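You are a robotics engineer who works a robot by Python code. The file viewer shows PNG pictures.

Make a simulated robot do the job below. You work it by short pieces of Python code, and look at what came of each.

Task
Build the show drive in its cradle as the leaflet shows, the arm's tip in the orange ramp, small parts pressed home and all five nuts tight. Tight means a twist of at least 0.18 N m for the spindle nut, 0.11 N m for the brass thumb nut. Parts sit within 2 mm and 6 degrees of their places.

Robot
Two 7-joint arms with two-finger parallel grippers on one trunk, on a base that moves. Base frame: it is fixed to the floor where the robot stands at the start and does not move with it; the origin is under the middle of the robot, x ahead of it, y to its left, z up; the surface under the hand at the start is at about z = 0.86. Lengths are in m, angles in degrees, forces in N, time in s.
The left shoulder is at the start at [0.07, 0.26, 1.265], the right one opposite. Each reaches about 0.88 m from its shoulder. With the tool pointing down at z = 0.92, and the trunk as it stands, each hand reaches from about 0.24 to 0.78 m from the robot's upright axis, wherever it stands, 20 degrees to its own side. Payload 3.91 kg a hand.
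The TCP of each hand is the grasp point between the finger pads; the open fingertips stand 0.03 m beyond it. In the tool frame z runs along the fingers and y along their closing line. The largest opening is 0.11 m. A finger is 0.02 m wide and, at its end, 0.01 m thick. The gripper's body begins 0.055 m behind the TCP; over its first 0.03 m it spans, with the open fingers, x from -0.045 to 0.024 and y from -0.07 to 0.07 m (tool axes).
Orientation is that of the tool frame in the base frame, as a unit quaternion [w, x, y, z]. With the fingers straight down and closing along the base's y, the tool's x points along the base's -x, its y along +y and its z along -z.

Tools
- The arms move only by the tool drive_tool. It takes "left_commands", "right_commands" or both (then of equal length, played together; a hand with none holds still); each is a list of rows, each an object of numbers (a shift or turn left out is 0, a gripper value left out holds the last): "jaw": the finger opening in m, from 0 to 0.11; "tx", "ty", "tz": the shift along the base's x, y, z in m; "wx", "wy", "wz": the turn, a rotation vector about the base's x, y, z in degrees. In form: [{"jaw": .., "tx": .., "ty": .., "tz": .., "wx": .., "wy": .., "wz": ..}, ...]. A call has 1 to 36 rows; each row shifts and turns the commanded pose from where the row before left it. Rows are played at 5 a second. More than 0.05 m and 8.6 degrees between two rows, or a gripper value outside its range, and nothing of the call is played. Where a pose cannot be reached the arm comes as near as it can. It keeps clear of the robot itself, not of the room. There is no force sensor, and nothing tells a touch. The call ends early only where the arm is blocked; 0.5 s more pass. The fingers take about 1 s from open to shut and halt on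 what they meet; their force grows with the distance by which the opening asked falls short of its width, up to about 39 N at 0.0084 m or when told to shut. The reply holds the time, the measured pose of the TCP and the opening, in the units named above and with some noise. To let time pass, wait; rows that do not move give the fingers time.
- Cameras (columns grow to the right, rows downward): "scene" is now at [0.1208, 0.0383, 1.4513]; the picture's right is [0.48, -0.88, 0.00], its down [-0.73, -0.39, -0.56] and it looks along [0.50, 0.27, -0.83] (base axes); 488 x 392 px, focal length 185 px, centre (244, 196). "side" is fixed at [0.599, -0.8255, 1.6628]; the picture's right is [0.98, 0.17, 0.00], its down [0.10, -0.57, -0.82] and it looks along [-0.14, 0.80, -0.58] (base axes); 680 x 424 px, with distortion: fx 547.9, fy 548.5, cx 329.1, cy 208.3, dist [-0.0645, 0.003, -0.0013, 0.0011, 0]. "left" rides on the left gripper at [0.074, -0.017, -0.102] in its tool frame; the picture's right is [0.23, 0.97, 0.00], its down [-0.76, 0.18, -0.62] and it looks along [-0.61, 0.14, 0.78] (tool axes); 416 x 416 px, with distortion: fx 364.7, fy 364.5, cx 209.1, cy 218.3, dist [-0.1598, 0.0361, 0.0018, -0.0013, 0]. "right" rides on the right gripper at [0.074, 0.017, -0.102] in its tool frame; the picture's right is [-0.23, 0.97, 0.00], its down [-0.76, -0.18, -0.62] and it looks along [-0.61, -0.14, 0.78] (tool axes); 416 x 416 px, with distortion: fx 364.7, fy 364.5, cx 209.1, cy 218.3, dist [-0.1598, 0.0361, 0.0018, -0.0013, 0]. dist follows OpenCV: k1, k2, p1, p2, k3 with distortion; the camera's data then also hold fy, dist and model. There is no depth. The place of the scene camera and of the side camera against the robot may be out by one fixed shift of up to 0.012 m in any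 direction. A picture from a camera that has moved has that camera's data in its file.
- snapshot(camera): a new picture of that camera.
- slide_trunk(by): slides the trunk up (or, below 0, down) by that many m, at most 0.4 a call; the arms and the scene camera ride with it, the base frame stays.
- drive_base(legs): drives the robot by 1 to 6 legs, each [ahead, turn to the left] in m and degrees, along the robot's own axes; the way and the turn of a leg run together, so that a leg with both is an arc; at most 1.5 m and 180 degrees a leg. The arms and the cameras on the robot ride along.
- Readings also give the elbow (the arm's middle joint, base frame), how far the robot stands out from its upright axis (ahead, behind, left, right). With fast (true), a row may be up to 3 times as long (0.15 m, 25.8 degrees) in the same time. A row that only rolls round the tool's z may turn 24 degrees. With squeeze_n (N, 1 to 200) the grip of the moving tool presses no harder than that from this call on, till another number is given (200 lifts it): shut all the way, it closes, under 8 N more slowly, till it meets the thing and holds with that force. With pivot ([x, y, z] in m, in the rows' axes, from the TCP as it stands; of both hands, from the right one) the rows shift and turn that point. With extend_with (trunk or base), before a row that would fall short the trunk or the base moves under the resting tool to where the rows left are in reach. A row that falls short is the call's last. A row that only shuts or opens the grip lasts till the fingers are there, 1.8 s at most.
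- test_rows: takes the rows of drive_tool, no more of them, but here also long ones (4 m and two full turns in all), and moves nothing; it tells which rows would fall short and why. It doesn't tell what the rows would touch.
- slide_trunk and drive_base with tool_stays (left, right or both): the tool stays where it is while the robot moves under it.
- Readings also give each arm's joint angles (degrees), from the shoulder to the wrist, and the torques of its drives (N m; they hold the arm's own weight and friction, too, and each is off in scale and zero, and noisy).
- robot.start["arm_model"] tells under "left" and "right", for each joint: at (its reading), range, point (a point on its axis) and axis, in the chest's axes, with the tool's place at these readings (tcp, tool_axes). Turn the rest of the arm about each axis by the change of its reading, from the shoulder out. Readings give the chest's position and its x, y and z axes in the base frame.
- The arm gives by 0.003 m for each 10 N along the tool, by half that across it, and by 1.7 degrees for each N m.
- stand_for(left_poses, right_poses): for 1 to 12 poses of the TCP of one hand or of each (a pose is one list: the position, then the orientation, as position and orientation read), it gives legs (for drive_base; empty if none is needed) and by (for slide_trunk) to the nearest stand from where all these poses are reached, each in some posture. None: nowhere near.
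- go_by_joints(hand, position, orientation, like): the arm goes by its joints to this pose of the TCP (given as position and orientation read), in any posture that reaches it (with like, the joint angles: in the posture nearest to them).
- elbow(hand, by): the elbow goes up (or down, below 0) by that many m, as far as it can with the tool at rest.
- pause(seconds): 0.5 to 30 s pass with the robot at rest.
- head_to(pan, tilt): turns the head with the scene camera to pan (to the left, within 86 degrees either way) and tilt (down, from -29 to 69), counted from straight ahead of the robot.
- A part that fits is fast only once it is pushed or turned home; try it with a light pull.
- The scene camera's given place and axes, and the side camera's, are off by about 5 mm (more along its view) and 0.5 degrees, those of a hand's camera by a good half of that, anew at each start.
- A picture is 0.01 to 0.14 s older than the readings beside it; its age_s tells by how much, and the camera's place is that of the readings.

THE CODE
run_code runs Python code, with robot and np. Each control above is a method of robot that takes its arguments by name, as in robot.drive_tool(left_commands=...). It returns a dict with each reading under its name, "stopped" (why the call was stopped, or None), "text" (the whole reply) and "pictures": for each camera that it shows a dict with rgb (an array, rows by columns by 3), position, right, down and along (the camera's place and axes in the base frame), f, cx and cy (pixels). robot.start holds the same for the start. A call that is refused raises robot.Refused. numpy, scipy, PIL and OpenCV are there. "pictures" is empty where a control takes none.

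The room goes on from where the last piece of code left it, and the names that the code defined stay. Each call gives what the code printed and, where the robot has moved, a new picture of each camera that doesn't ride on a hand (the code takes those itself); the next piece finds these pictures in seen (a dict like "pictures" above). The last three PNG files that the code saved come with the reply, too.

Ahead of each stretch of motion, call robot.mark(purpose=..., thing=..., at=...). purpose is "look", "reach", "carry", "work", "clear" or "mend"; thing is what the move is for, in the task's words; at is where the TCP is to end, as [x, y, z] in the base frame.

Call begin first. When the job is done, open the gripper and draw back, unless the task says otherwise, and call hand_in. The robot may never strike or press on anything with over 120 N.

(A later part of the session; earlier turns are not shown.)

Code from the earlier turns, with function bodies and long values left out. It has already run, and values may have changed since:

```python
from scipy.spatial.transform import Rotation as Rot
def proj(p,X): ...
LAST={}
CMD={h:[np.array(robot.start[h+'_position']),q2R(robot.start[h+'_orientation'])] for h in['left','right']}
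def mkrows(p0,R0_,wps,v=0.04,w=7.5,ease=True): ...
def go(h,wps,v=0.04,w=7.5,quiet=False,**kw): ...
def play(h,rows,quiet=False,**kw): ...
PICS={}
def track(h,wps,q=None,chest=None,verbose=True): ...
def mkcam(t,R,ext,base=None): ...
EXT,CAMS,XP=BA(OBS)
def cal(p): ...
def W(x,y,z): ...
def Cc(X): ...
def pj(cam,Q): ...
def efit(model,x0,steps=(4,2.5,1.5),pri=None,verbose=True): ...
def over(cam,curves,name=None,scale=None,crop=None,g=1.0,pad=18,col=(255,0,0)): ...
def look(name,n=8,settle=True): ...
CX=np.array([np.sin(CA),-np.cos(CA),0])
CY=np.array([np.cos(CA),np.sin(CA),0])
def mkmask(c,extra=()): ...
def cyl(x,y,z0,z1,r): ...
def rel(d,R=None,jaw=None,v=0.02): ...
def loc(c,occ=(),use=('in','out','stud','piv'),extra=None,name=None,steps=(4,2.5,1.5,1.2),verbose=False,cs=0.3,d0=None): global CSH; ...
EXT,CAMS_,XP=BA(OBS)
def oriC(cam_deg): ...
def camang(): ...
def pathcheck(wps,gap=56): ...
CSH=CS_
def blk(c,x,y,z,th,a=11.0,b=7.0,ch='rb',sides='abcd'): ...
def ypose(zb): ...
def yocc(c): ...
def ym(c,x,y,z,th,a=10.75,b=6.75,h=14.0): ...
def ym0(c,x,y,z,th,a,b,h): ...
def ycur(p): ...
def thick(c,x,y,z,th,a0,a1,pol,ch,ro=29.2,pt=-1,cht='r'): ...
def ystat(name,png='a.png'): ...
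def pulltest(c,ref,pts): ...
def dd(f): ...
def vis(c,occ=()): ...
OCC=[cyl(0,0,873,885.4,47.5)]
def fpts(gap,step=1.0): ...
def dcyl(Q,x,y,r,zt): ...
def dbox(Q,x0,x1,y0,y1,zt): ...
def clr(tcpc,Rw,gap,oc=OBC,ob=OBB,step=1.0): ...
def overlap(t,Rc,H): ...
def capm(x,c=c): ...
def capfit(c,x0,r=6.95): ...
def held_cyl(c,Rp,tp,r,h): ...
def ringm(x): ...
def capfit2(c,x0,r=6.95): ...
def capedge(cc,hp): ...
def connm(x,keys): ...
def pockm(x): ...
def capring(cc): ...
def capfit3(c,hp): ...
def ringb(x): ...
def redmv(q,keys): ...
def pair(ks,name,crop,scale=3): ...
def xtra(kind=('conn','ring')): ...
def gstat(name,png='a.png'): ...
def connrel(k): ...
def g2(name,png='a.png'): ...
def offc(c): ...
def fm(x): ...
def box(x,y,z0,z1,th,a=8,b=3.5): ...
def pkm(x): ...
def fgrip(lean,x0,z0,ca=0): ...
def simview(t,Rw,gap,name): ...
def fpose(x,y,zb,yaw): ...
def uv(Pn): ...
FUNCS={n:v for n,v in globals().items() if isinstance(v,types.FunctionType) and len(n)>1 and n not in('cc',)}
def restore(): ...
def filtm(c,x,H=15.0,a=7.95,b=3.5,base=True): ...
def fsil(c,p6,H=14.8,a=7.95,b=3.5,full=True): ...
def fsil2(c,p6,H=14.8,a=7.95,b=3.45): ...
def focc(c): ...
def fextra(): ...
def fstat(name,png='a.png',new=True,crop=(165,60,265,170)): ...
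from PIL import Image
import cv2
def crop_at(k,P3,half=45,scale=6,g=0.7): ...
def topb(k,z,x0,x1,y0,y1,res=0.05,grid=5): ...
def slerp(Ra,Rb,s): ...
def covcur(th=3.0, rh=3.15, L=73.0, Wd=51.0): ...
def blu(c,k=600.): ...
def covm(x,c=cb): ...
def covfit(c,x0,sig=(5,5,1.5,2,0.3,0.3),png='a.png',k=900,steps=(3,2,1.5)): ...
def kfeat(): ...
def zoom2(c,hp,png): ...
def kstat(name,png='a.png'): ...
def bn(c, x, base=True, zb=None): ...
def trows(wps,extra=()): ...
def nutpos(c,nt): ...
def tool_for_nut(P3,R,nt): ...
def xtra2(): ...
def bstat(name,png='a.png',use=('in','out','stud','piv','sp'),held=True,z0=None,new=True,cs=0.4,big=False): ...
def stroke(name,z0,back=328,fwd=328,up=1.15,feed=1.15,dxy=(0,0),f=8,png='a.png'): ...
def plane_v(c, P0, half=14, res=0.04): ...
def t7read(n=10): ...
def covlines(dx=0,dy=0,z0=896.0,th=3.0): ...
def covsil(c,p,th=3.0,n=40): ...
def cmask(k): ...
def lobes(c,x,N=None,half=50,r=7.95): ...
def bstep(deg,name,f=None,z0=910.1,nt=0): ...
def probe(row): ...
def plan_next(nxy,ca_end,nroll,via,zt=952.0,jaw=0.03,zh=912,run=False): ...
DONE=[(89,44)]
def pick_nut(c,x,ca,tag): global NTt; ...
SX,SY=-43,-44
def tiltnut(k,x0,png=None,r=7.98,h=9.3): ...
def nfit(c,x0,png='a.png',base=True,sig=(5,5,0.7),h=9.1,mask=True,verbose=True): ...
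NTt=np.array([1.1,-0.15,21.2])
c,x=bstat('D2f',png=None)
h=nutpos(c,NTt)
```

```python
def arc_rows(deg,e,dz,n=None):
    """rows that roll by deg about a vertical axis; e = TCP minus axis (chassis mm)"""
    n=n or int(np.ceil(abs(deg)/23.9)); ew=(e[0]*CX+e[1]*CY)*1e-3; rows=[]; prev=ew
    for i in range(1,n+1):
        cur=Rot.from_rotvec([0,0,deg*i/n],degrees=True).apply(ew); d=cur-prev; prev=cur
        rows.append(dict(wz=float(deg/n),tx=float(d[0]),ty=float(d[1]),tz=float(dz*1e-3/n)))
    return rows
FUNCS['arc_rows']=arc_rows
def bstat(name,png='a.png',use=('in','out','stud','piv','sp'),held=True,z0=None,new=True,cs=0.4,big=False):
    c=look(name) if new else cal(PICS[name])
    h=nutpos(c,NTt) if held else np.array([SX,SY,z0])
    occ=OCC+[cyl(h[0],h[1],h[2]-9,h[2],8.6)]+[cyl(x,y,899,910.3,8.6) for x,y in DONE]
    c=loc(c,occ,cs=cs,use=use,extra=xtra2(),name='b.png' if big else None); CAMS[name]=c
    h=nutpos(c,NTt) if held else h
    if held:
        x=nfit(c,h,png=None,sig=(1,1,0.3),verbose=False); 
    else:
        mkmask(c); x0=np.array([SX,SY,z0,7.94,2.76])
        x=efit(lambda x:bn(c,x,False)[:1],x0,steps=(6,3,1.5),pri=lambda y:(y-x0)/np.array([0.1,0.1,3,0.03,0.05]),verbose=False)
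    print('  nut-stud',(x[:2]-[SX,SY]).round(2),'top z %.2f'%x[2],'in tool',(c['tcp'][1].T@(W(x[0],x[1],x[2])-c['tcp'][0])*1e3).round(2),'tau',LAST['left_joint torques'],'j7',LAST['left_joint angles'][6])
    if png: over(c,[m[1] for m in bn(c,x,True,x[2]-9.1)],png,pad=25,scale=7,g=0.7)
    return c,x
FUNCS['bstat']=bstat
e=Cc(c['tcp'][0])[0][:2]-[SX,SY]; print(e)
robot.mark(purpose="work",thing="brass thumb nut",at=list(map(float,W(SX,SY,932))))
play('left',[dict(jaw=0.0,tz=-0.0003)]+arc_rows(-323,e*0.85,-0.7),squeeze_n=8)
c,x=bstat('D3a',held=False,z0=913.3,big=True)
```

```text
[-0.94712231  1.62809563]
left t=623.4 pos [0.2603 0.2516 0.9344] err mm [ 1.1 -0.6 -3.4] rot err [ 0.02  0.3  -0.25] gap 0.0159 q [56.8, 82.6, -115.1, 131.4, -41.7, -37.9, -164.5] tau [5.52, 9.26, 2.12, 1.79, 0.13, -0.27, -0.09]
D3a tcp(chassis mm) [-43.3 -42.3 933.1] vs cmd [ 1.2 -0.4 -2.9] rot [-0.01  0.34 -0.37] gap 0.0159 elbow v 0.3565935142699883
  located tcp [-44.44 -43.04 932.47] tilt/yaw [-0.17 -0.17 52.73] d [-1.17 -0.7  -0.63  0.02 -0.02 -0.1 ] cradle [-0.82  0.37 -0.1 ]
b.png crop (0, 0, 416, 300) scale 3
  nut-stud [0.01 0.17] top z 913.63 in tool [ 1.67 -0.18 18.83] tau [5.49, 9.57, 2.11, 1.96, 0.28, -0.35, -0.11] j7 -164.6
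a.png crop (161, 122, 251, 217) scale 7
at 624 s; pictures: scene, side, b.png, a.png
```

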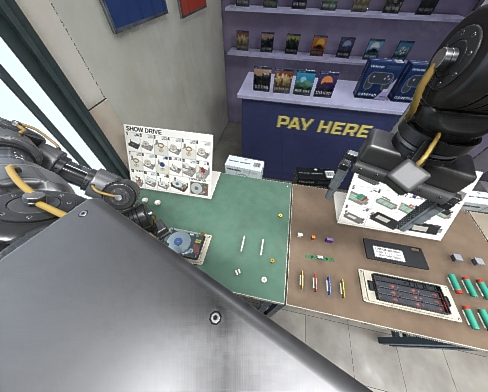

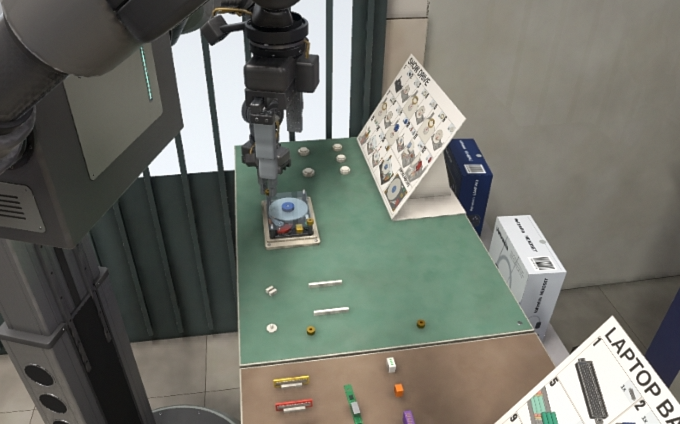

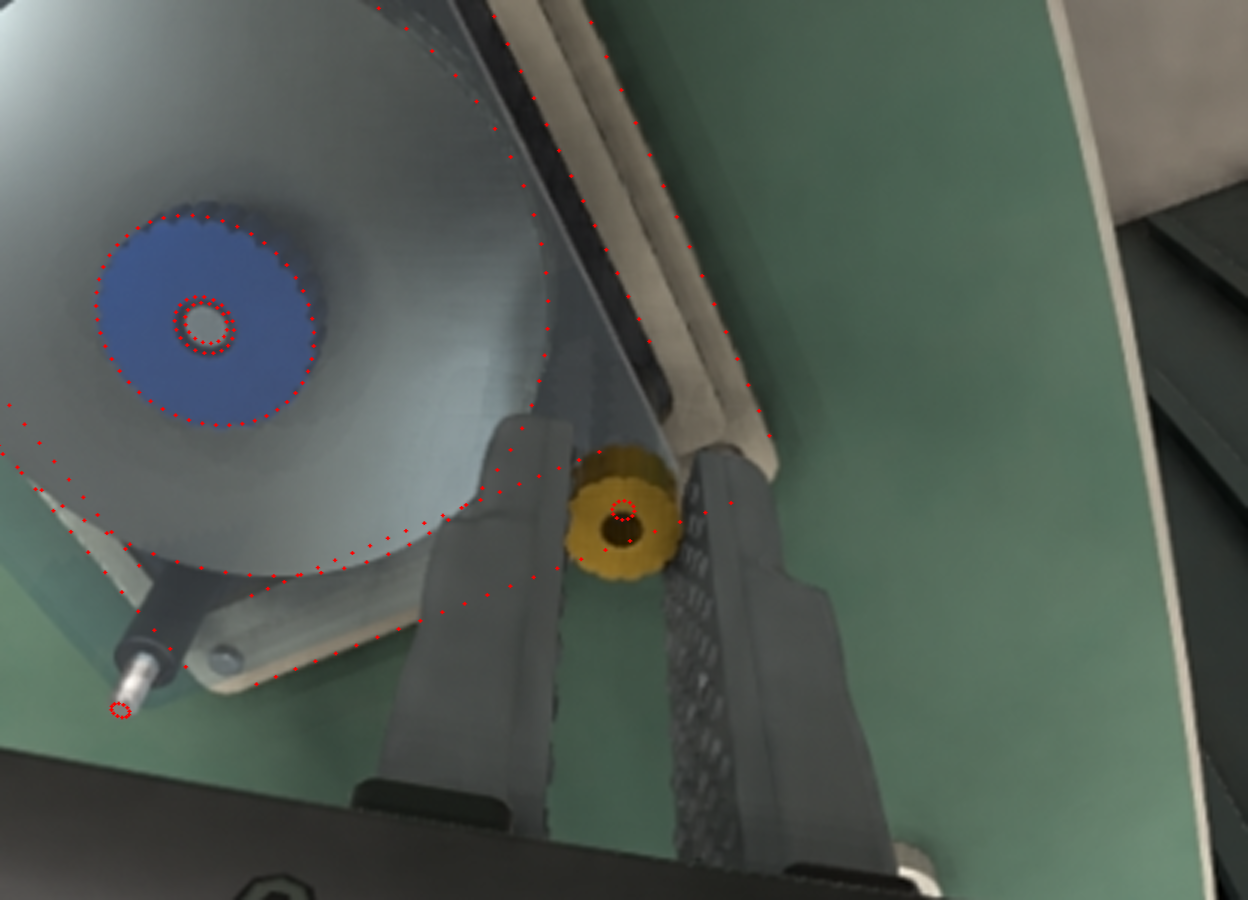

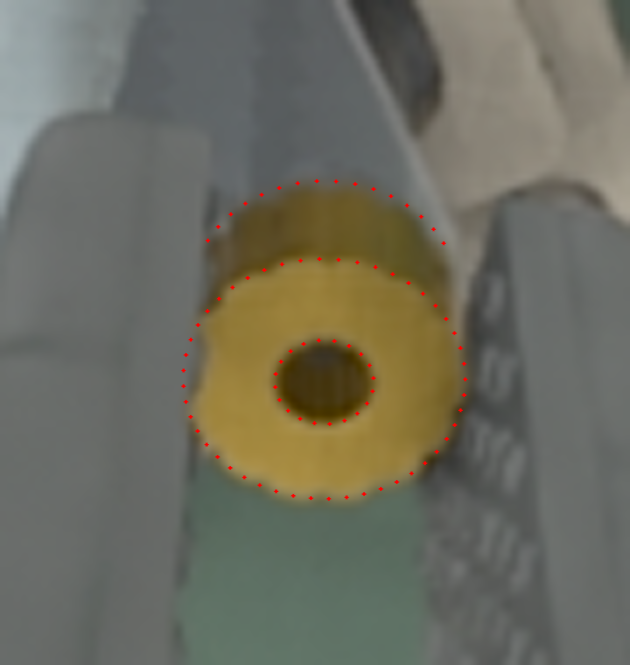

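```python
def lens(ks,P3s,png='b.png'):
    ims=[]
    for k,P3 in zip(ks,P3s):
        c_=CAMS[k]; u=pj(c_,np.array([P3],float))[0]; s=16; half=11
        M=np.array([[s,0,(half-u[0])*s],[0,s,(half-u[1])*s]],float)
        o=cv2.warpAffine(np.asarray(c_['rgb'],np.float32),M,(2*half*s,2*half*s),flags=cv2.INTER_CUBIC)
        o=np.ascontiguousarray((np.clip(o/140,0,1)**0.6*255).astype(np.uint8)); cv2.putText(o,k,(5,20),0,0.7,(255,0,0),2); ims.append(o)
    while len(ims)%3: ims.append(np.zeros_like(ims[0]))
    Image.fromarray(np.vstack([np.hstack(ims[i:i+3]) for i in range(0,len(ims),3)])).save(png)
FUNCS['lens']=lens
e=Cc(c['tcp'][0])[0][:2]-[SX,SY]
c,x=stroke('D3b',912.8,back=328,fwd=328,up=2.2,feed=1.5,dxy=-e*0.9)
lens(['B3a','B3b','B3c','D3a','D3b'],[(89,44,912.76),(89,44,912.0),(89,44,911.26),(SX,SY,913.6),(SX,SY,x[2])])
```

```text
j7 from 164.9 to -164.1 gap 0.0145 t7 -0.04 lag -0.26 stopped None
D3b tcp(chassis mm) [-44.8 -42.7 934.2] vs cmd [ 0.8  2.5 -2.5] rot [ 0.12  0.18 -0.02] gap 0.0145 elbow v 0.35642624067630896
  located tcp [-44.2 -43.5 933.3] tilt/yaw [-0.24 -0.39 53.09] d [ 0.65 -0.78 -0.89  0.02 -0.05 -0.1 ] cradle [-0.94 -0.14 -0.01]
  nut-stud [-0.02 -0.  ] top z 913.58 in tool [ 1.34 -0.19 19.71] tau [5.74, 8.41, 2.62, 3.21, 0.64, 0.04, -0.02] j7 -163.9
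a.png crop (161, 122, 251, 216) scale 7
at 633 s; pictures: scene, side, a.png, b.png
```

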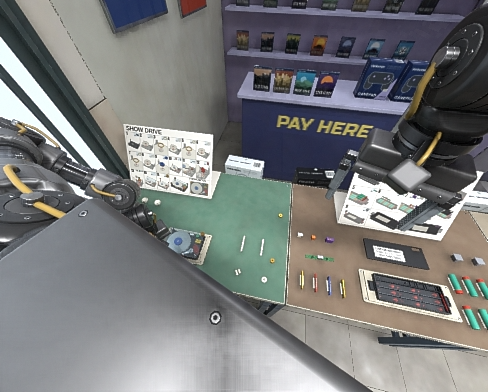

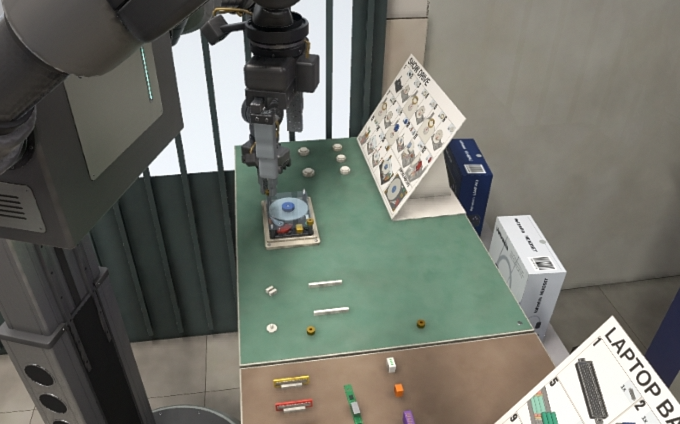

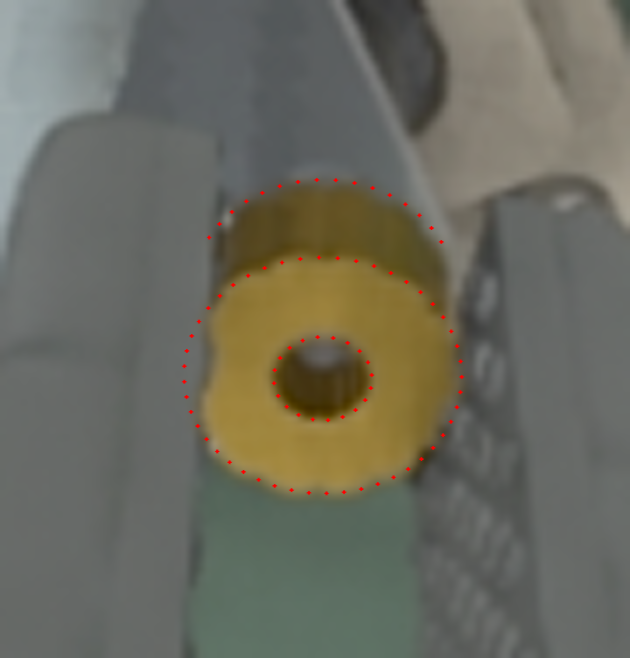

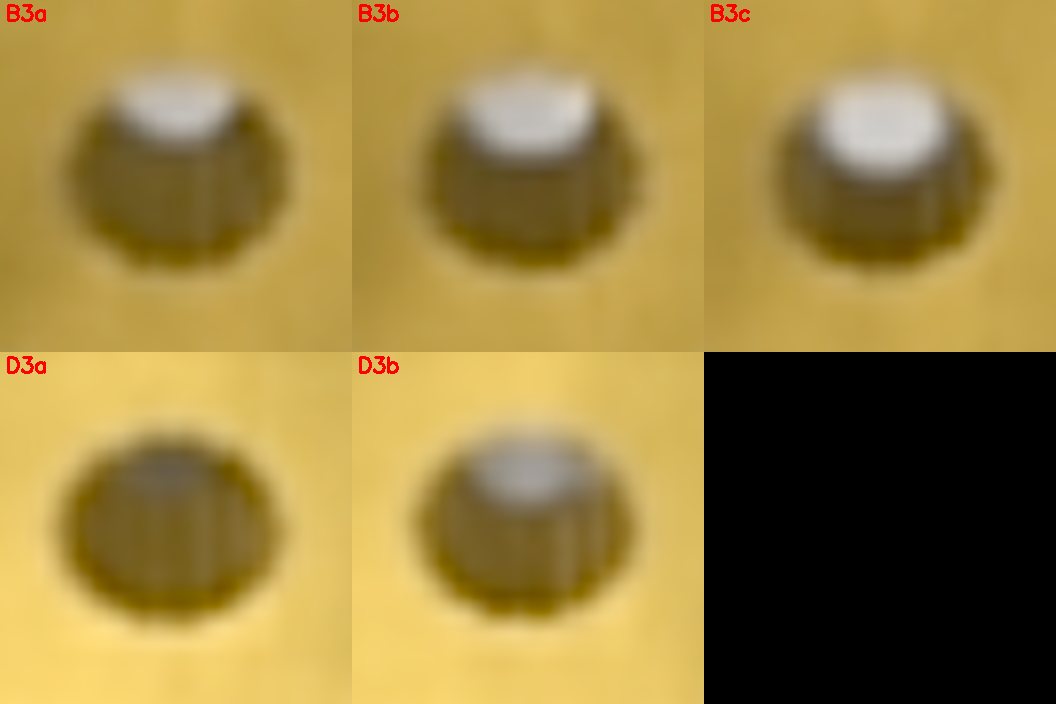

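```python
c,x=stroke('D3c',912.3,up=1.0,feed=0.73,dxy=(0.5,-0.3),png=None)
if LAST['stopped'] is None:
    c,x=stroke('D3d',x[2]-0.73,up=0.73,feed=0.73)
lens(['B3c','B3d','B3f','D3b','D3c','D3d'],[(89,44,911.26),(89,44,910.5),(89,44,910.2),(SX,SY,913.58),(SX,SY,x[2]+0.7),(SX,SY,x[2])])
```

```text
j7 from 164.4 to -163.9 gap 0.0143 t7 -0.07 lag -0.35 stopped None
D3c tcp(chassis mm) [-42.6 -43.5 933.6] vs cmd [ 0.9  0.7 -3.4] rot [ 0.19  0.25 -0.38] gap 0.0143 elbow v 0.35303621908693383
  located tcp [-43.57 -43.74 933.41] tilt/yaw [-0.12 -0.39 52.72] d [-0.97 -0.25 -0.15  0.03 -0.03 -0.1 ] cradle [-0.81  0.14 -0.08]
  nut-stud [0.   0.08] top z 912.20 in tool [ 0.68 -0.11 21.21] tau [5.6, 7.94, 2.58, 3.54, 0.77, 0.08, -0.06] j7 -163.7
j7 from 164.7 to -163.4 gap 0.0146 t7 -0.03 lag -0.0 stopped None
D3d tcp(chassis mm) [-43.  -43.4 934. ] vs cmd [ 0.9  1.1 -3. ] rot [ 0.13  0.28 -0.29] gap 0.0146 elbow v 0.3533631581690646
  located tcp [-43.69 -43.72 933.8 ] tilt/yaw [-0.16 -0.34 52.83] d [-0.7  -0.33 -0.18  0.03 -0.07 -0.08] cradle [-0.88 -0.01 -0.06]
  nut-stud [0.   0.28] top z 911.61 in tool [ 0.66 -0.32 22.19] tau [4.55, 8.13, 1.59, 2.39, 0.13, -0.02, -0.1] j7 -163.7
a.png crop (161, 120, 250, 215) scale 7
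at 650 s; pictures: scene, side, a.png, b.png
```

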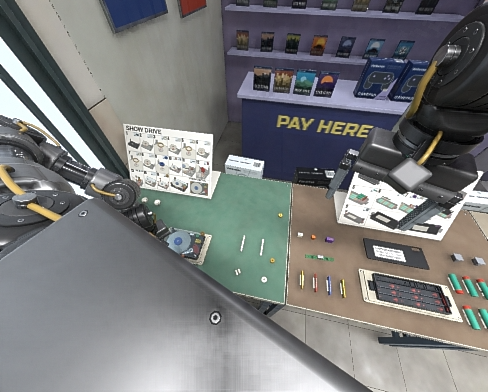

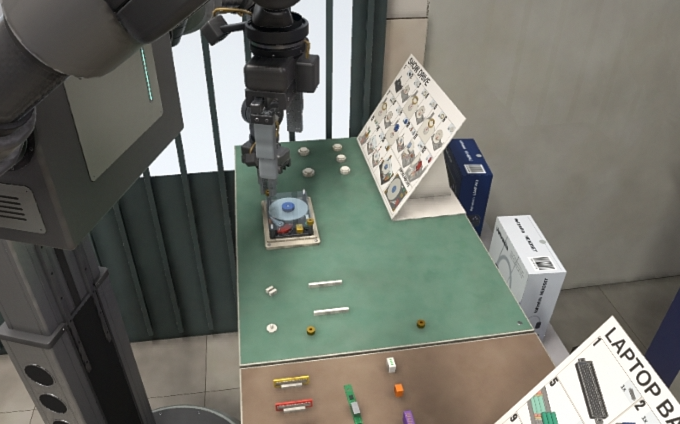

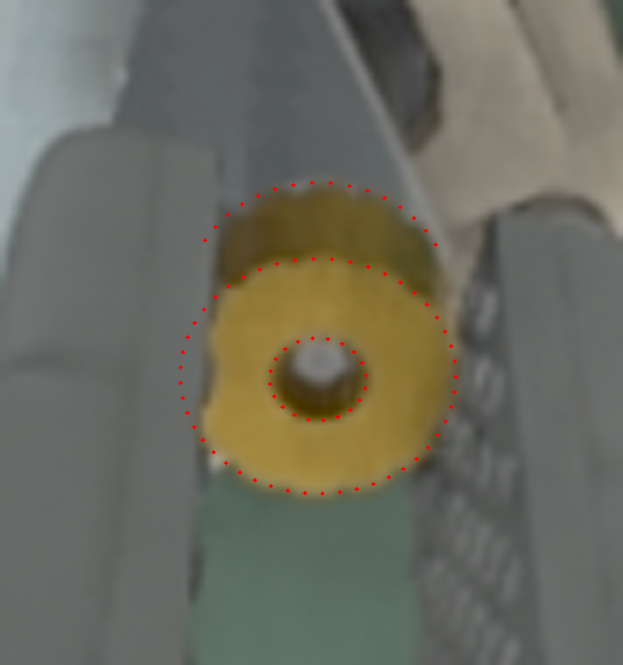

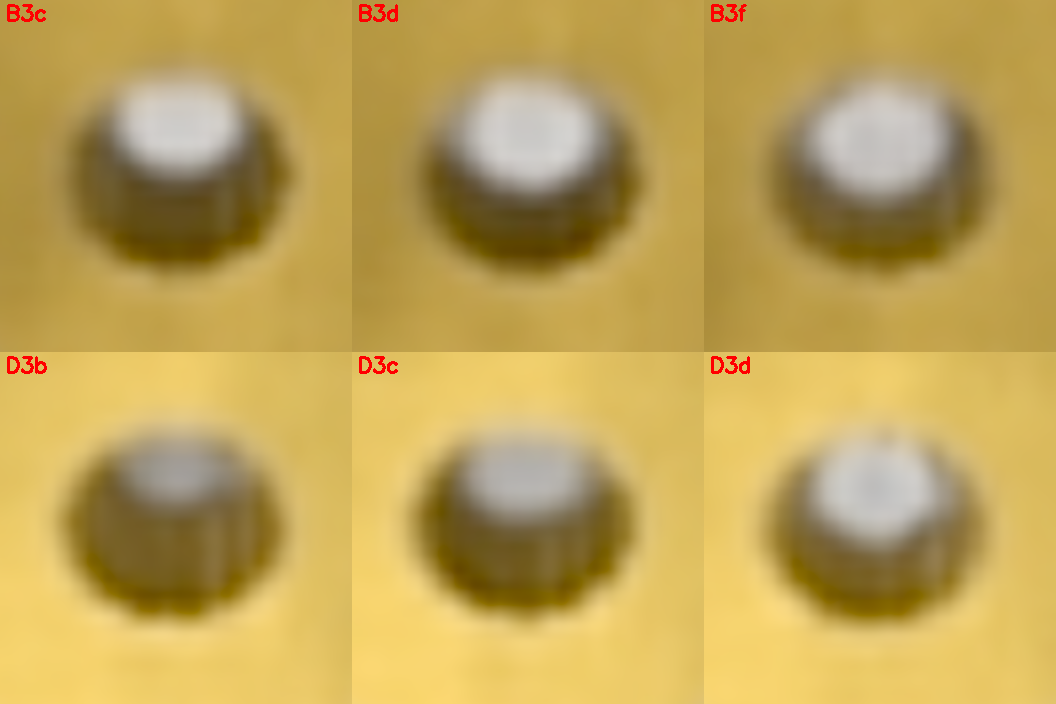

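```python
c,x=stroke('D3e',x[2]-0.4,back=328,fwd=215,up=0.2,feed=0.4,f=14,dxy=(0.3,-0.2))
def bstep(deg,name,f=None,z0=910.4):
    kw={} if f is None else dict(squeeze_n=f)
    play('left',([dict(jaw=0.0)] if f is not None else [])+([dict(wz=float(deg))] if deg else []),quiet=True,**kw)
    t=[LAST['left_joint torques'][6]]; g=[LAST['left_finger_gap']]
    import io,contextlib
    with contextlib.redirect_stdout(io.StringIO()):
        c,x=bstat(name,held=False,z0=z0,png=None)
    t.append(LAST['left_joint torques'][6]); g.append(LAST['left_finger_gap'])
    print(name,'cam %.1f'%camang(),'t7',np.round(np.array(t)+0.08,2),'gap',g,'lobes',phase(c,x),'z %.2f'%x[2],'cradle',CSH.round(2),'j7',LAST['left_joint angles'][6])
    return c,x
def phase(c,x):
    x0=x.copy(); x_=efit(lambda x:bn(c,x,False)[:1],x0,steps=(2,1.5),pri=lambda y:(y-x0)/np.array([0.3,0.3,0.1,0.03,0.05]),verbose=False)
    return lobes(c,x_,14,r=7.85)
FUNCS['bstep']=bstep; FUNCS['phase']=phase
print(phase(c,x),camang())
lens(['B3f','D3d','D3e'],[(89,44,910.2),(SX,SY,911.6),(SX,SY,x[2])])
```

```text
j7 from 164.8 to -50.3 gap 0.0152 t7 0.06 lag -0.12 stopped None
D3e tcp(chassis mm) [-42.4 -44.6 933.3] vs cmd [ 0.   0.5 -3.5] rot [-0.56  0.01 -0.09] gap 0.0151 elbow v 0.3522254172895682
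  located tcp [-43.38 -44.62 932.42] tilt/yaw [  0.14  -0.21 166.03] d [-0.98 -0.07 -0.89 -0.02 -0.   -0.08] cradle [-0.82 -0.01 -0.1 ]
  nut-stud [-0.13 -0.01] top z 910.11 in tool [ 0.75  0.08 22.31] tau [5.85, 8.89, 2.86, 3.65, 0.53, -0.1, 0.0] j7 -50.4
a.png crop (162, 120, 251, 214) scale 7
(9.8, 2.04) 76.20424419105358
at 657 s; pictures: scene, side, a.png, b.png
```

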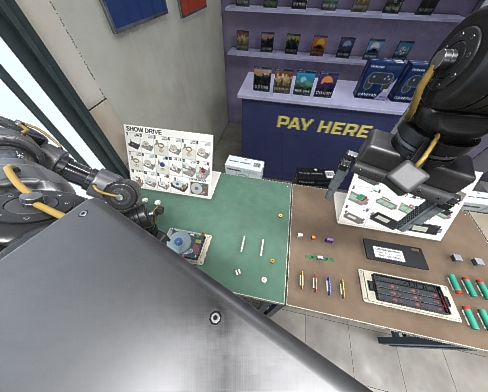

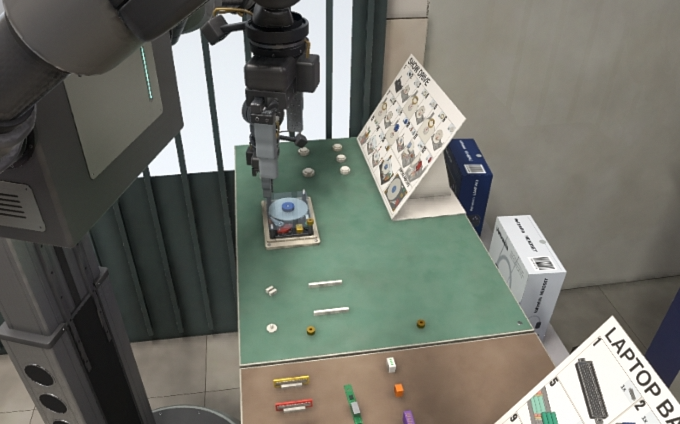

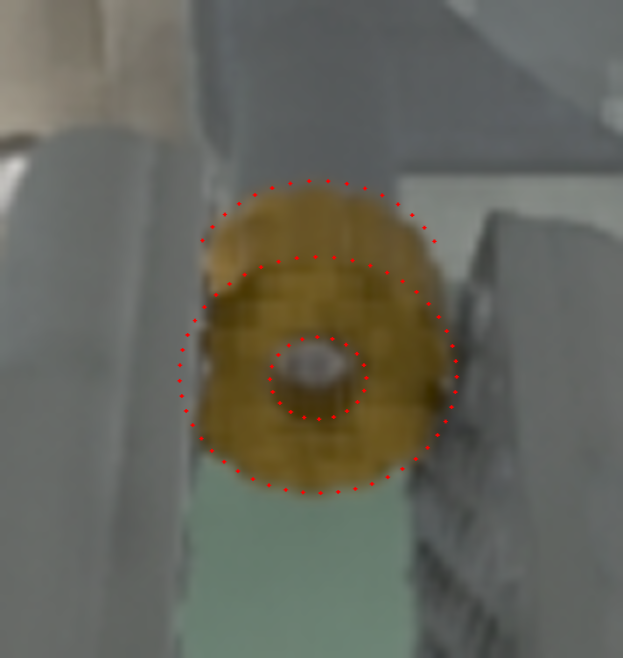

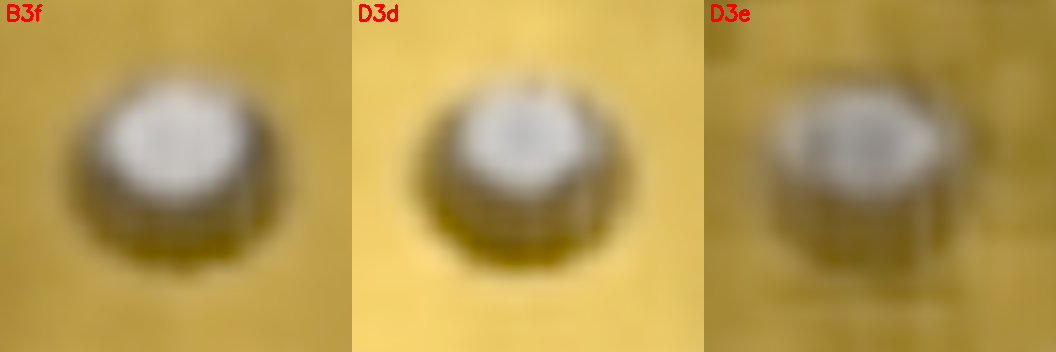

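```python
c,x=bstep(-6,'D4a',30)
c,x=bstep(-6,'D4b')
```

```text
D4a cam 70.2 t7 [0.01 0.06] gap [0.014, 0.014] lobes (10.8, 2.29) z 910.56 cradle [-0.71 -0.02 -0.13] j7 -55.6
D4b cam 64.2 t7 [-0.08  0.  ] gap [0.0136, 0.0136] lobes (9.6, 2.38) z 911.64 cradle [-0.7  -0.05 -0.07] j7 -61.8
at 660 s; pictures: scene, side
```

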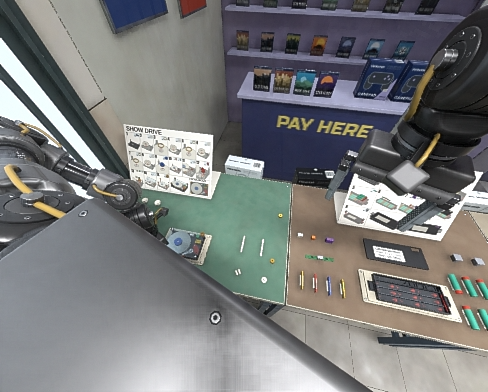

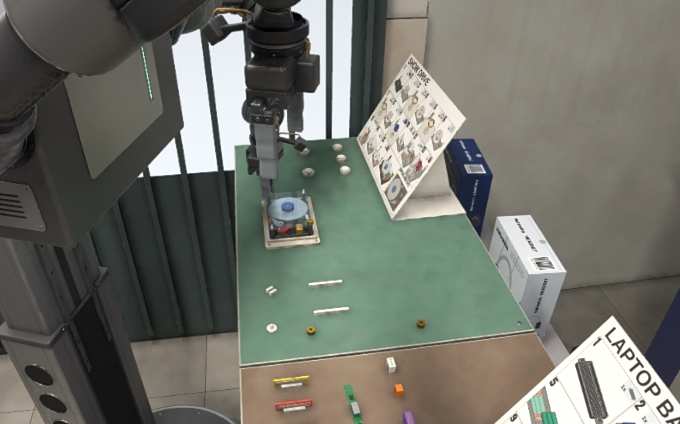

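```python
c,x=bstep(-6,'D4c')
```

```text
D4c cam 58.2 t7 [-0.16 -0.15] gap [0.0136, 0.0136] lobes (1.9, 3.53) z 911.82 cradle [-0.71 -0.08 -0.14] j7 -67.7
at 661 s; pictures: scene, side
```

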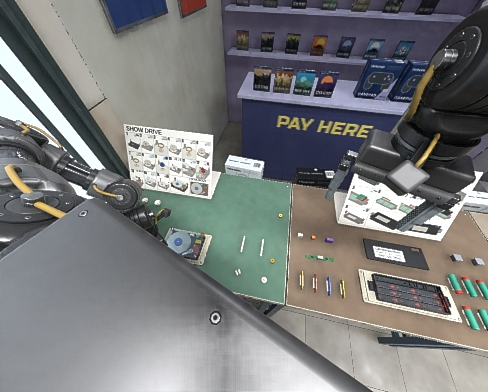

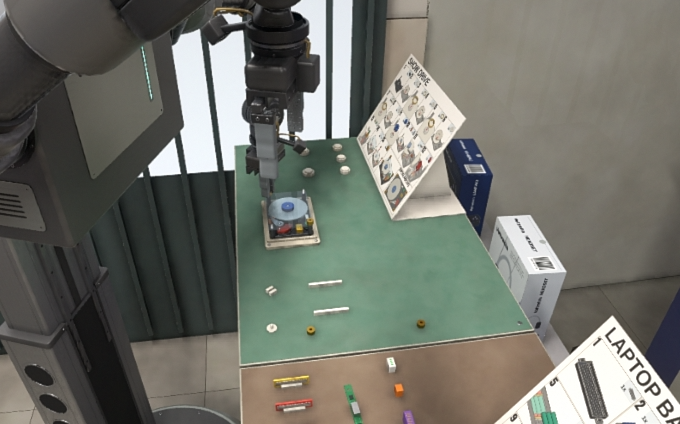

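```python
c,x=bstep(-6,'D4d')
```

```text
Traceback (most recent call last):
  File "code350", line 13, in bstat
    c=loc(c,occ,cs=cs,use=use,extra=xtra2(),name='b.png' if big else None); CAMS[name]=c
  File "code47", line 5, in loc
    vis(c,occ);sg=np.array([1.5,1.5,1.5,0.08,0.08,0.12]);d0=DM if d0 is None else np.array(d0,float)
    ~~~^^^^^^^
  File "code196", line 4, in vis
    mkmask(c,list(occ)+posts); m2=c['mask'].copy()
    ~~~~~~^^^^^^^^^^^^^^^^^^^
  File "code36", line 11, in mkmask
    u=pj(c,Q);u=u[np.abs(u).max(1)<3000];h=cv2.convexHull(np.round(u).astype(np.int32));cv2.fillConvexPoly(m,h,0);cv2.polylines(m,[h],True,0,7)
                                                                                        ~~~~~~~~~~~~~~~~~~^^^^^^^
cv2.error: OpenCV(4.12.0) /io/opencv/modules/imgproc/src/drawing.cpp:2404: error: (-215:Assertion failed) points.checkVector(2, CV_32S) >= 0 in function 'fillConvexPoly'
at 663 s; pictures: scene, side
```

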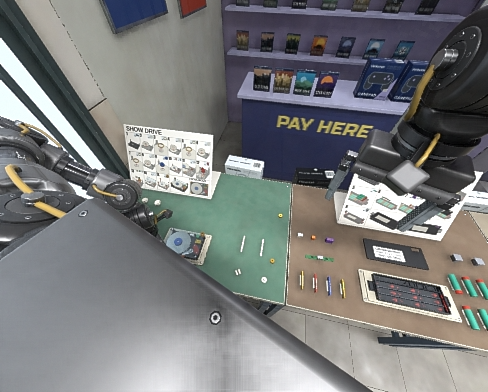

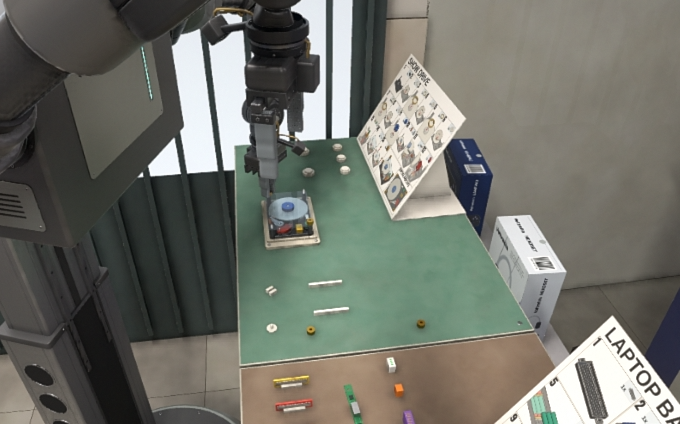

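```python
print('t7 after 0.5 s',LAST['left_joint torques'][6]+0.08,LAST['left_finger_gap'],camang())
def mkmask(c,extra=()):
    m=np.ones((416,416),np.uint8)*255;tcam=mkcam(np.zeros(3),np.eye(3),EXT);g=c['gap']/2
    cv2.fillPoly(m,[np.array([(0,244),(200,269),(416,304),(416,416),(0,416)])],0)
    for s in(-1,1):
        Q=[(sx*0.0108,s*(g+dy),z) for sx in(-1,1) for dy,z in[(-0.0012,0.031),(0.011,0.031),(0.02,0.008),(-0.0012,-0.02),(0.024,-0.02)]]
        cv2.fillConvexPoly(m,cv2.convexHull(np.round(proj(tcam,Q)).astype(np.int32)),0)
    for Q in extra:
        u=pj(c,Q);u=u[np.abs(u).max(1)<3000]
        if len(u)<3: continue
        h=cv2.convexHull(np.round(u).astype(np.int32));cv2.fillConvexPoly(m,h,0);cv2.polylines(m,[h],True,0,7)
    c['mask']=m;return m
FUNCS['mkmask']=mkmask
c,x=bstat('D4d',held=False,z0=910.4,new=False,big=True); print(phase(c,x))
ims=[crop_at(k,(SX,SY,908),half=28,scale=7,g=0.6) for k in ('D3e','D4a','D4b','D4c','D4d','D4d')]
Image.fromarray(np.vstack([np.hstack(ims[:3]),np.hstack(ims[3:])])).save('a.png')
```

```text
t7 after 0.5 s -0.09999999999999999 0.0137 52.20424419105357
  located tcp [-43.18 -43.96 933.84] tilt/yaw [ -0.05  -0.21 142.12] d [-0.33  0.25  0.02 -0.06  0.02 -0.09] cradle [-0.69 -0.1  -0.16]
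b.png crop (0, 0, 416, 300) scale 3
  nut-stud [-0.37  0.  ] top z 911.07 in tool [-0.07 -0.08 22.77] tau [5.6, 9.68, 1.83, 3.63, -0.04, 0.1, -0.18] j7 -73.9
a.png crop (161, 121, 250, 215) scale 7
(-0.6, 4.17)
at 663 s; pictures: b.png, a.png
```

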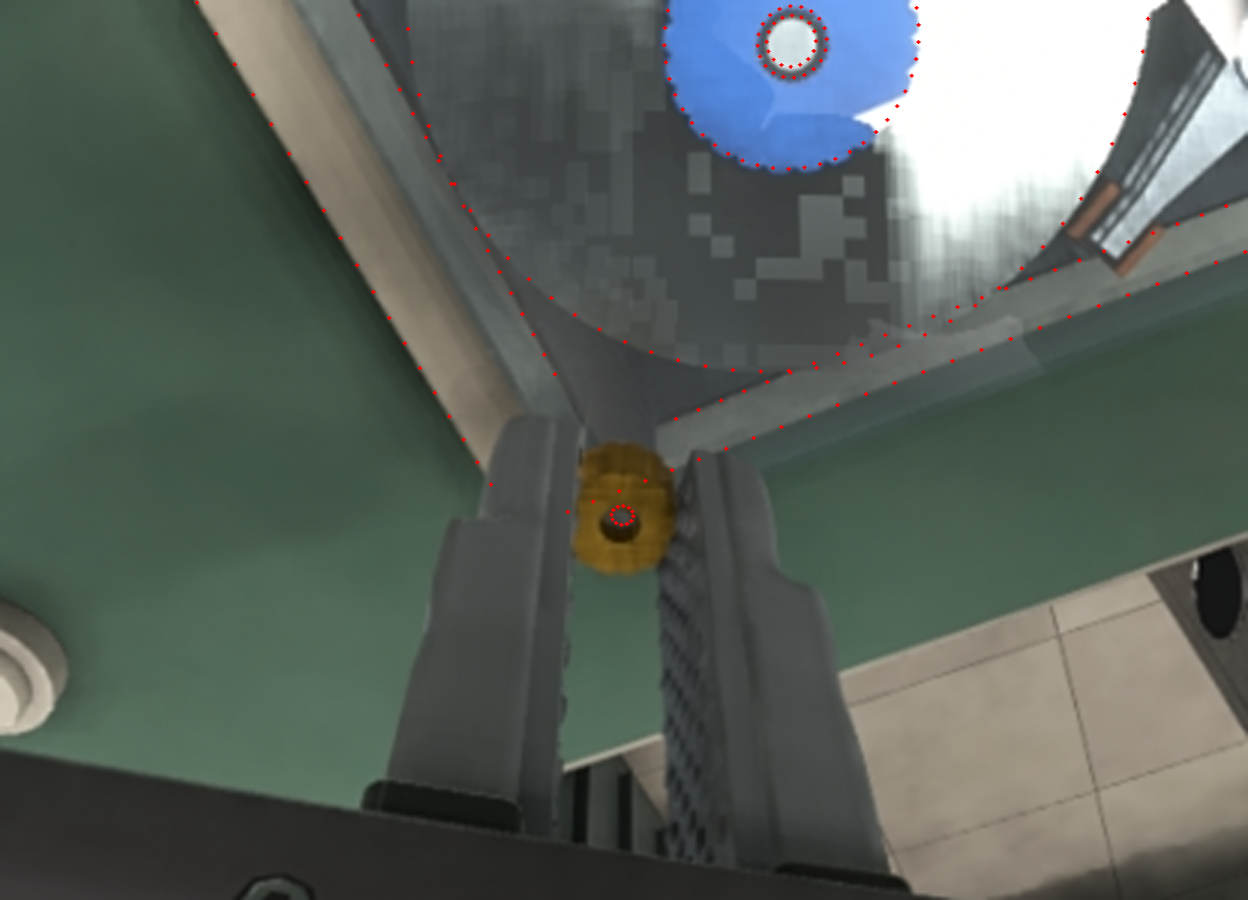

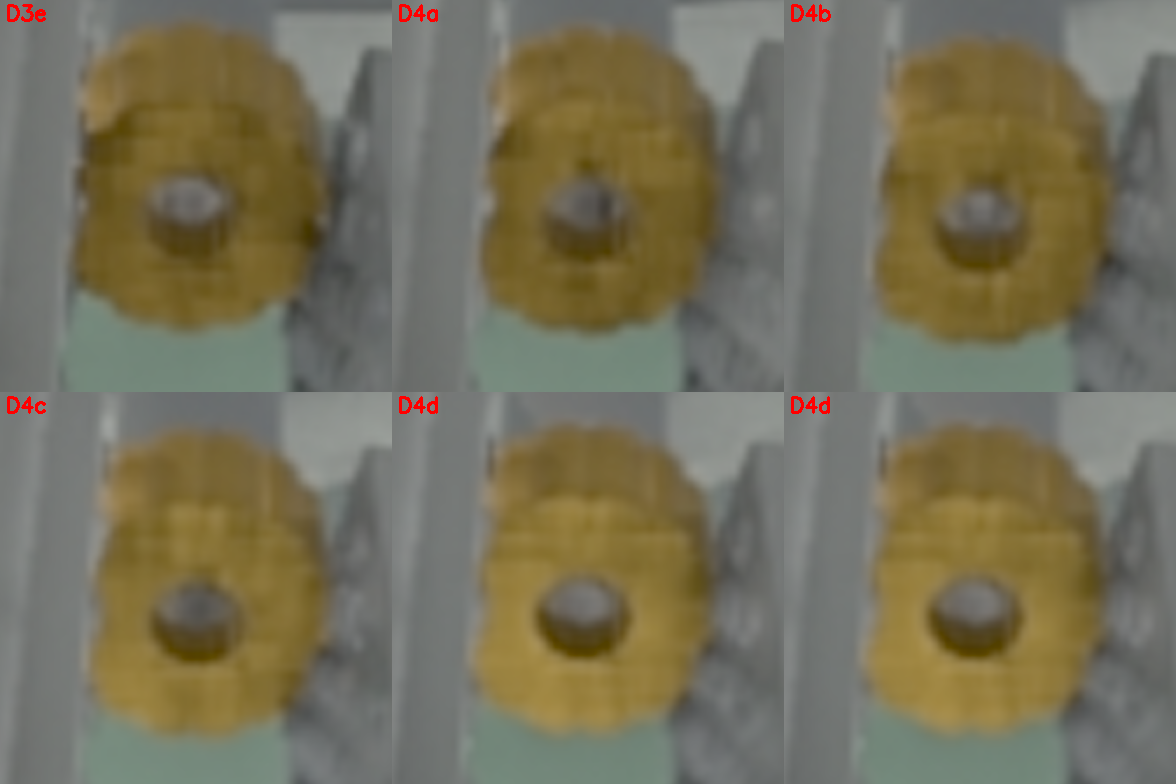

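```python
c,x=bstep(-6,'D4e')
```

```text
D4e cam 46.2 t7 [-0.29 -0.17] gap [0.0137, 0.0137] lobes (-8.3, 4.09) z 911.40 cradle [-0.68 -0.09 -0.12] j7 -79.7
at 664 s; pictures: scene, side
```

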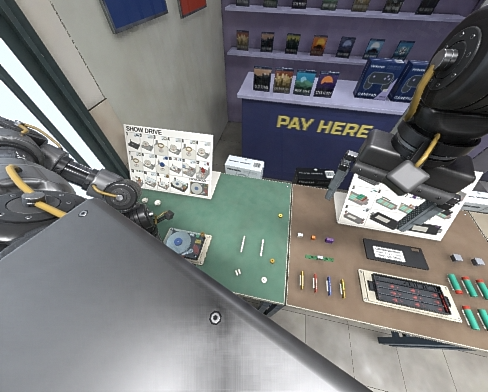

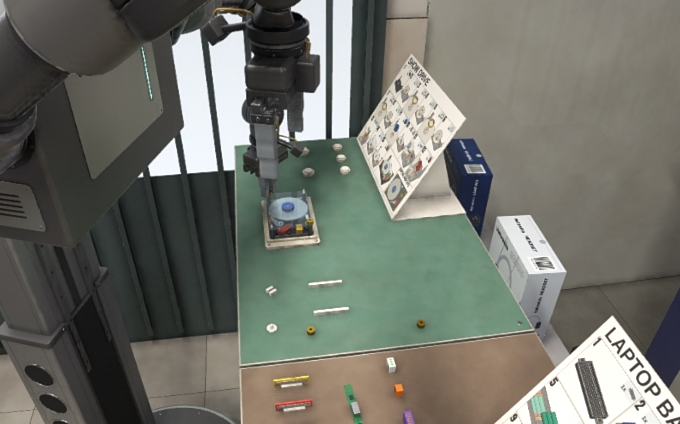

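```python
NC=np.array([378.0,10.0]); DONE=[(89,44),(-43,-44)]
print(Cc(CMD['left'][0])[0],camang(),LAST['right_position'])
ca0=camang()
wps=[(W(-43,-44,953),oriC(ca0+16),0.026,0.009),
     (W(150,-20,953),oriC(ca0+72),0.03,0.035),
     (W(330,4,950),oriC(ca0+122),0.03,0.035),
     (W(374,9,934),oriC(ca0+140),0.03,0.025),
     (W(NC[0],NC[1],913),oriC(ca0+156),0.03,0.012)]
q=track('left',wps); pathcheck(wps,30); print(trows(wps+[(W(NC[0],NC[1],891),oriC(ca0+156))]))
track('left',wps+[(W(NC[0],NC[1],891),oriC(ca0+156),None),(W(330,0,945),oriC(215),None),(W(110,-40,950),oriC(235),None),(W(89,-44,940),oriC(240),None)])
print(len(mkrows(*CMD['left'],wps,0.04,8.4)[0]))
```

```text
[-41.90368341 -44.76529575 936.76784549] 46.20424419105357 [0.4395, -0.2444, 1.3477]
[0.32662648 0.15308736 0.9548    ] True [  59.   84. -114.  135.  -47.  -38.  -62.] max elbow v 0.3600069422312061
[ 0.34894134 -0.04011473  0.9548    ] True [  71.   40. -116.  136.  -72.  -38.   52.] max elbow v 0.34512961600990943
[ 0.37136965 -0.22031731  0.9518    ] True [  73.   14. -109.  114.  -76.  -24.  108.] max elbow v 0.1105309584684557
[ 0.37598549 -0.26435927  0.9358    ] True [  71.    8. -107.  104.  -75.  -23.  121.] max elbow v -0.05091157799427154
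[ 0.37695055 -0.26836784  0.9148    ] True [  68.    8. -106.   99.  -74.  -25.  133.] max elbow v -0.07154760760650401
{'leaflet': (224.5, 'fingers'), 'glass': (378.5, 'housing')}
every row is in reach
[0.32662648 0.15308736 0.9548    ] True [  59.   84. -114.  135.  -47.  -38.  -62.] max elbow v 0.3600069422312061
[ 0.34894134 -0.04011473  0.9548    ] True [  71.   40. -116.  136.  -72.  -38.   52.] max elbow v 0.34512961600990943
[ 0.37136965 -0.22031731  0.9518    ] True [  73.   14. -109.  114.  -76.  -24.  108.] max elbow v 0.1105309584684557
[ 0.37598549 -0.26435927  0.9358    ] True [  71.    8. -107.  104.  -75.  -23.  121.] max elbow v -0.05091157799427154
[ 0.37695055 -0.26836784  0.9148    ] True [  68.    8. -106.   99.  -74.  -25.  133.] max elbow v -0.07154760760650401
[ 0.37695055 -0.26836784  0.8928    ] True [  66.    8. -107.   96.  -72.  -26.  130.] max elbow v -0.07043770327511983
[ 0.3673698 -0.2202824  0.9468   ] True [  69.   14. -104.  113.  -80.  -26.  154.] max elbow v -0.03347029197756422
[0.32929117 0.00005828 0.9518    ] True [  63.   48. -110.  140.  -76.  -43.  165.] max elbow v 0.18847568096179929
[0.32547457 0.02109239 0.9418    ] True [  60.   53. -110.  138.  -72.  -45.  161.] max elbow v 0.22037895821971226
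20
at 664 s; pictures: scene, side
```

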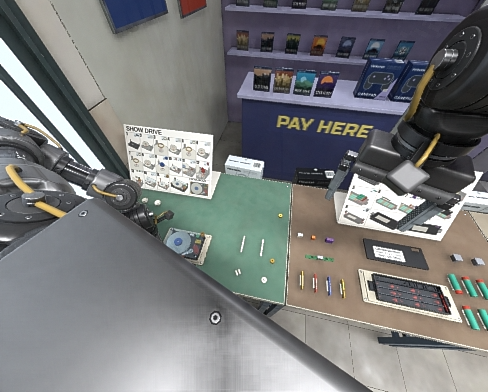

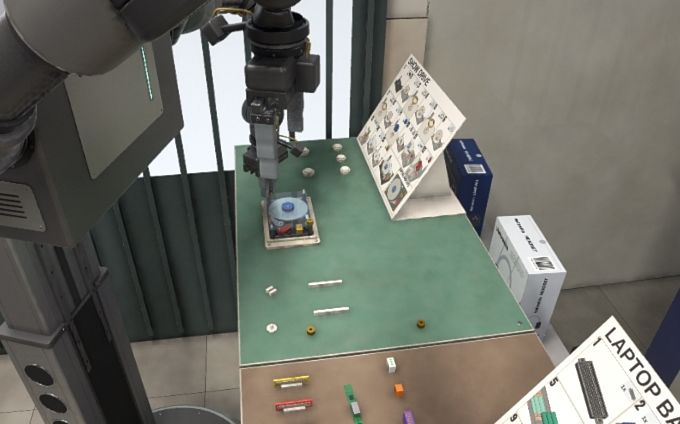

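```python
robot.mark(purpose="clear",thing="brass thumb nut",at=list(map(float,W(-43,-44,951))))
rows=[dict(jaw=0.026)]+mkrows(*CMD['left'],wps,0.04,8.4)[0]
robot.mark(purpose="reach",thing="brass thumb nut",at=list(map(float,W(NC[0],NC[1],891.3))))
play('left',rows,squeeze_n=200)
c=look('E1a')
Image.fromarray(cv2.resize(c['rgb'],None,fx=2,fy=2,interpolation=cv2.INTER_CUBIC)).save('b.png')
x=nfit(c,(NC[0],NC[1],869.0),sig=(8,8,1.0))
```

```text
left t=668.5 pos [ 0.4454 -0.1304  0.9127] err mm [ 1.6  0.6 -2.1] rot err [ 0.22 -0.35  0.01] gap 0.0299 q [71.2, 6.8, -111.2, 100.0, -70.4, -22.7, 135.4] tau [20.36, 0.81, 4.95, 1.53, 0.14, -0.11, -0.15]
E1a tcp(chassis mm) [379.   10.4 909.9] vs cmd [ 0.7 -0.8 -3.1] rot [ 0.22 -0.35  0.02] gap 0.0299 elbow v -0.08144415428338929
fit [380.41  10.04 868.19   7.94   2.75] sd [0.23 0.16 0.51 0.02 0.03] n [48, 20] med px [0.11, 0.02]
a.png crop (145, 88, 261, 209) scale 7
  nut top in tool [-1.15 -1.21 41.71]
at 669 s; pictures: scene, side, b.png, a.png
```

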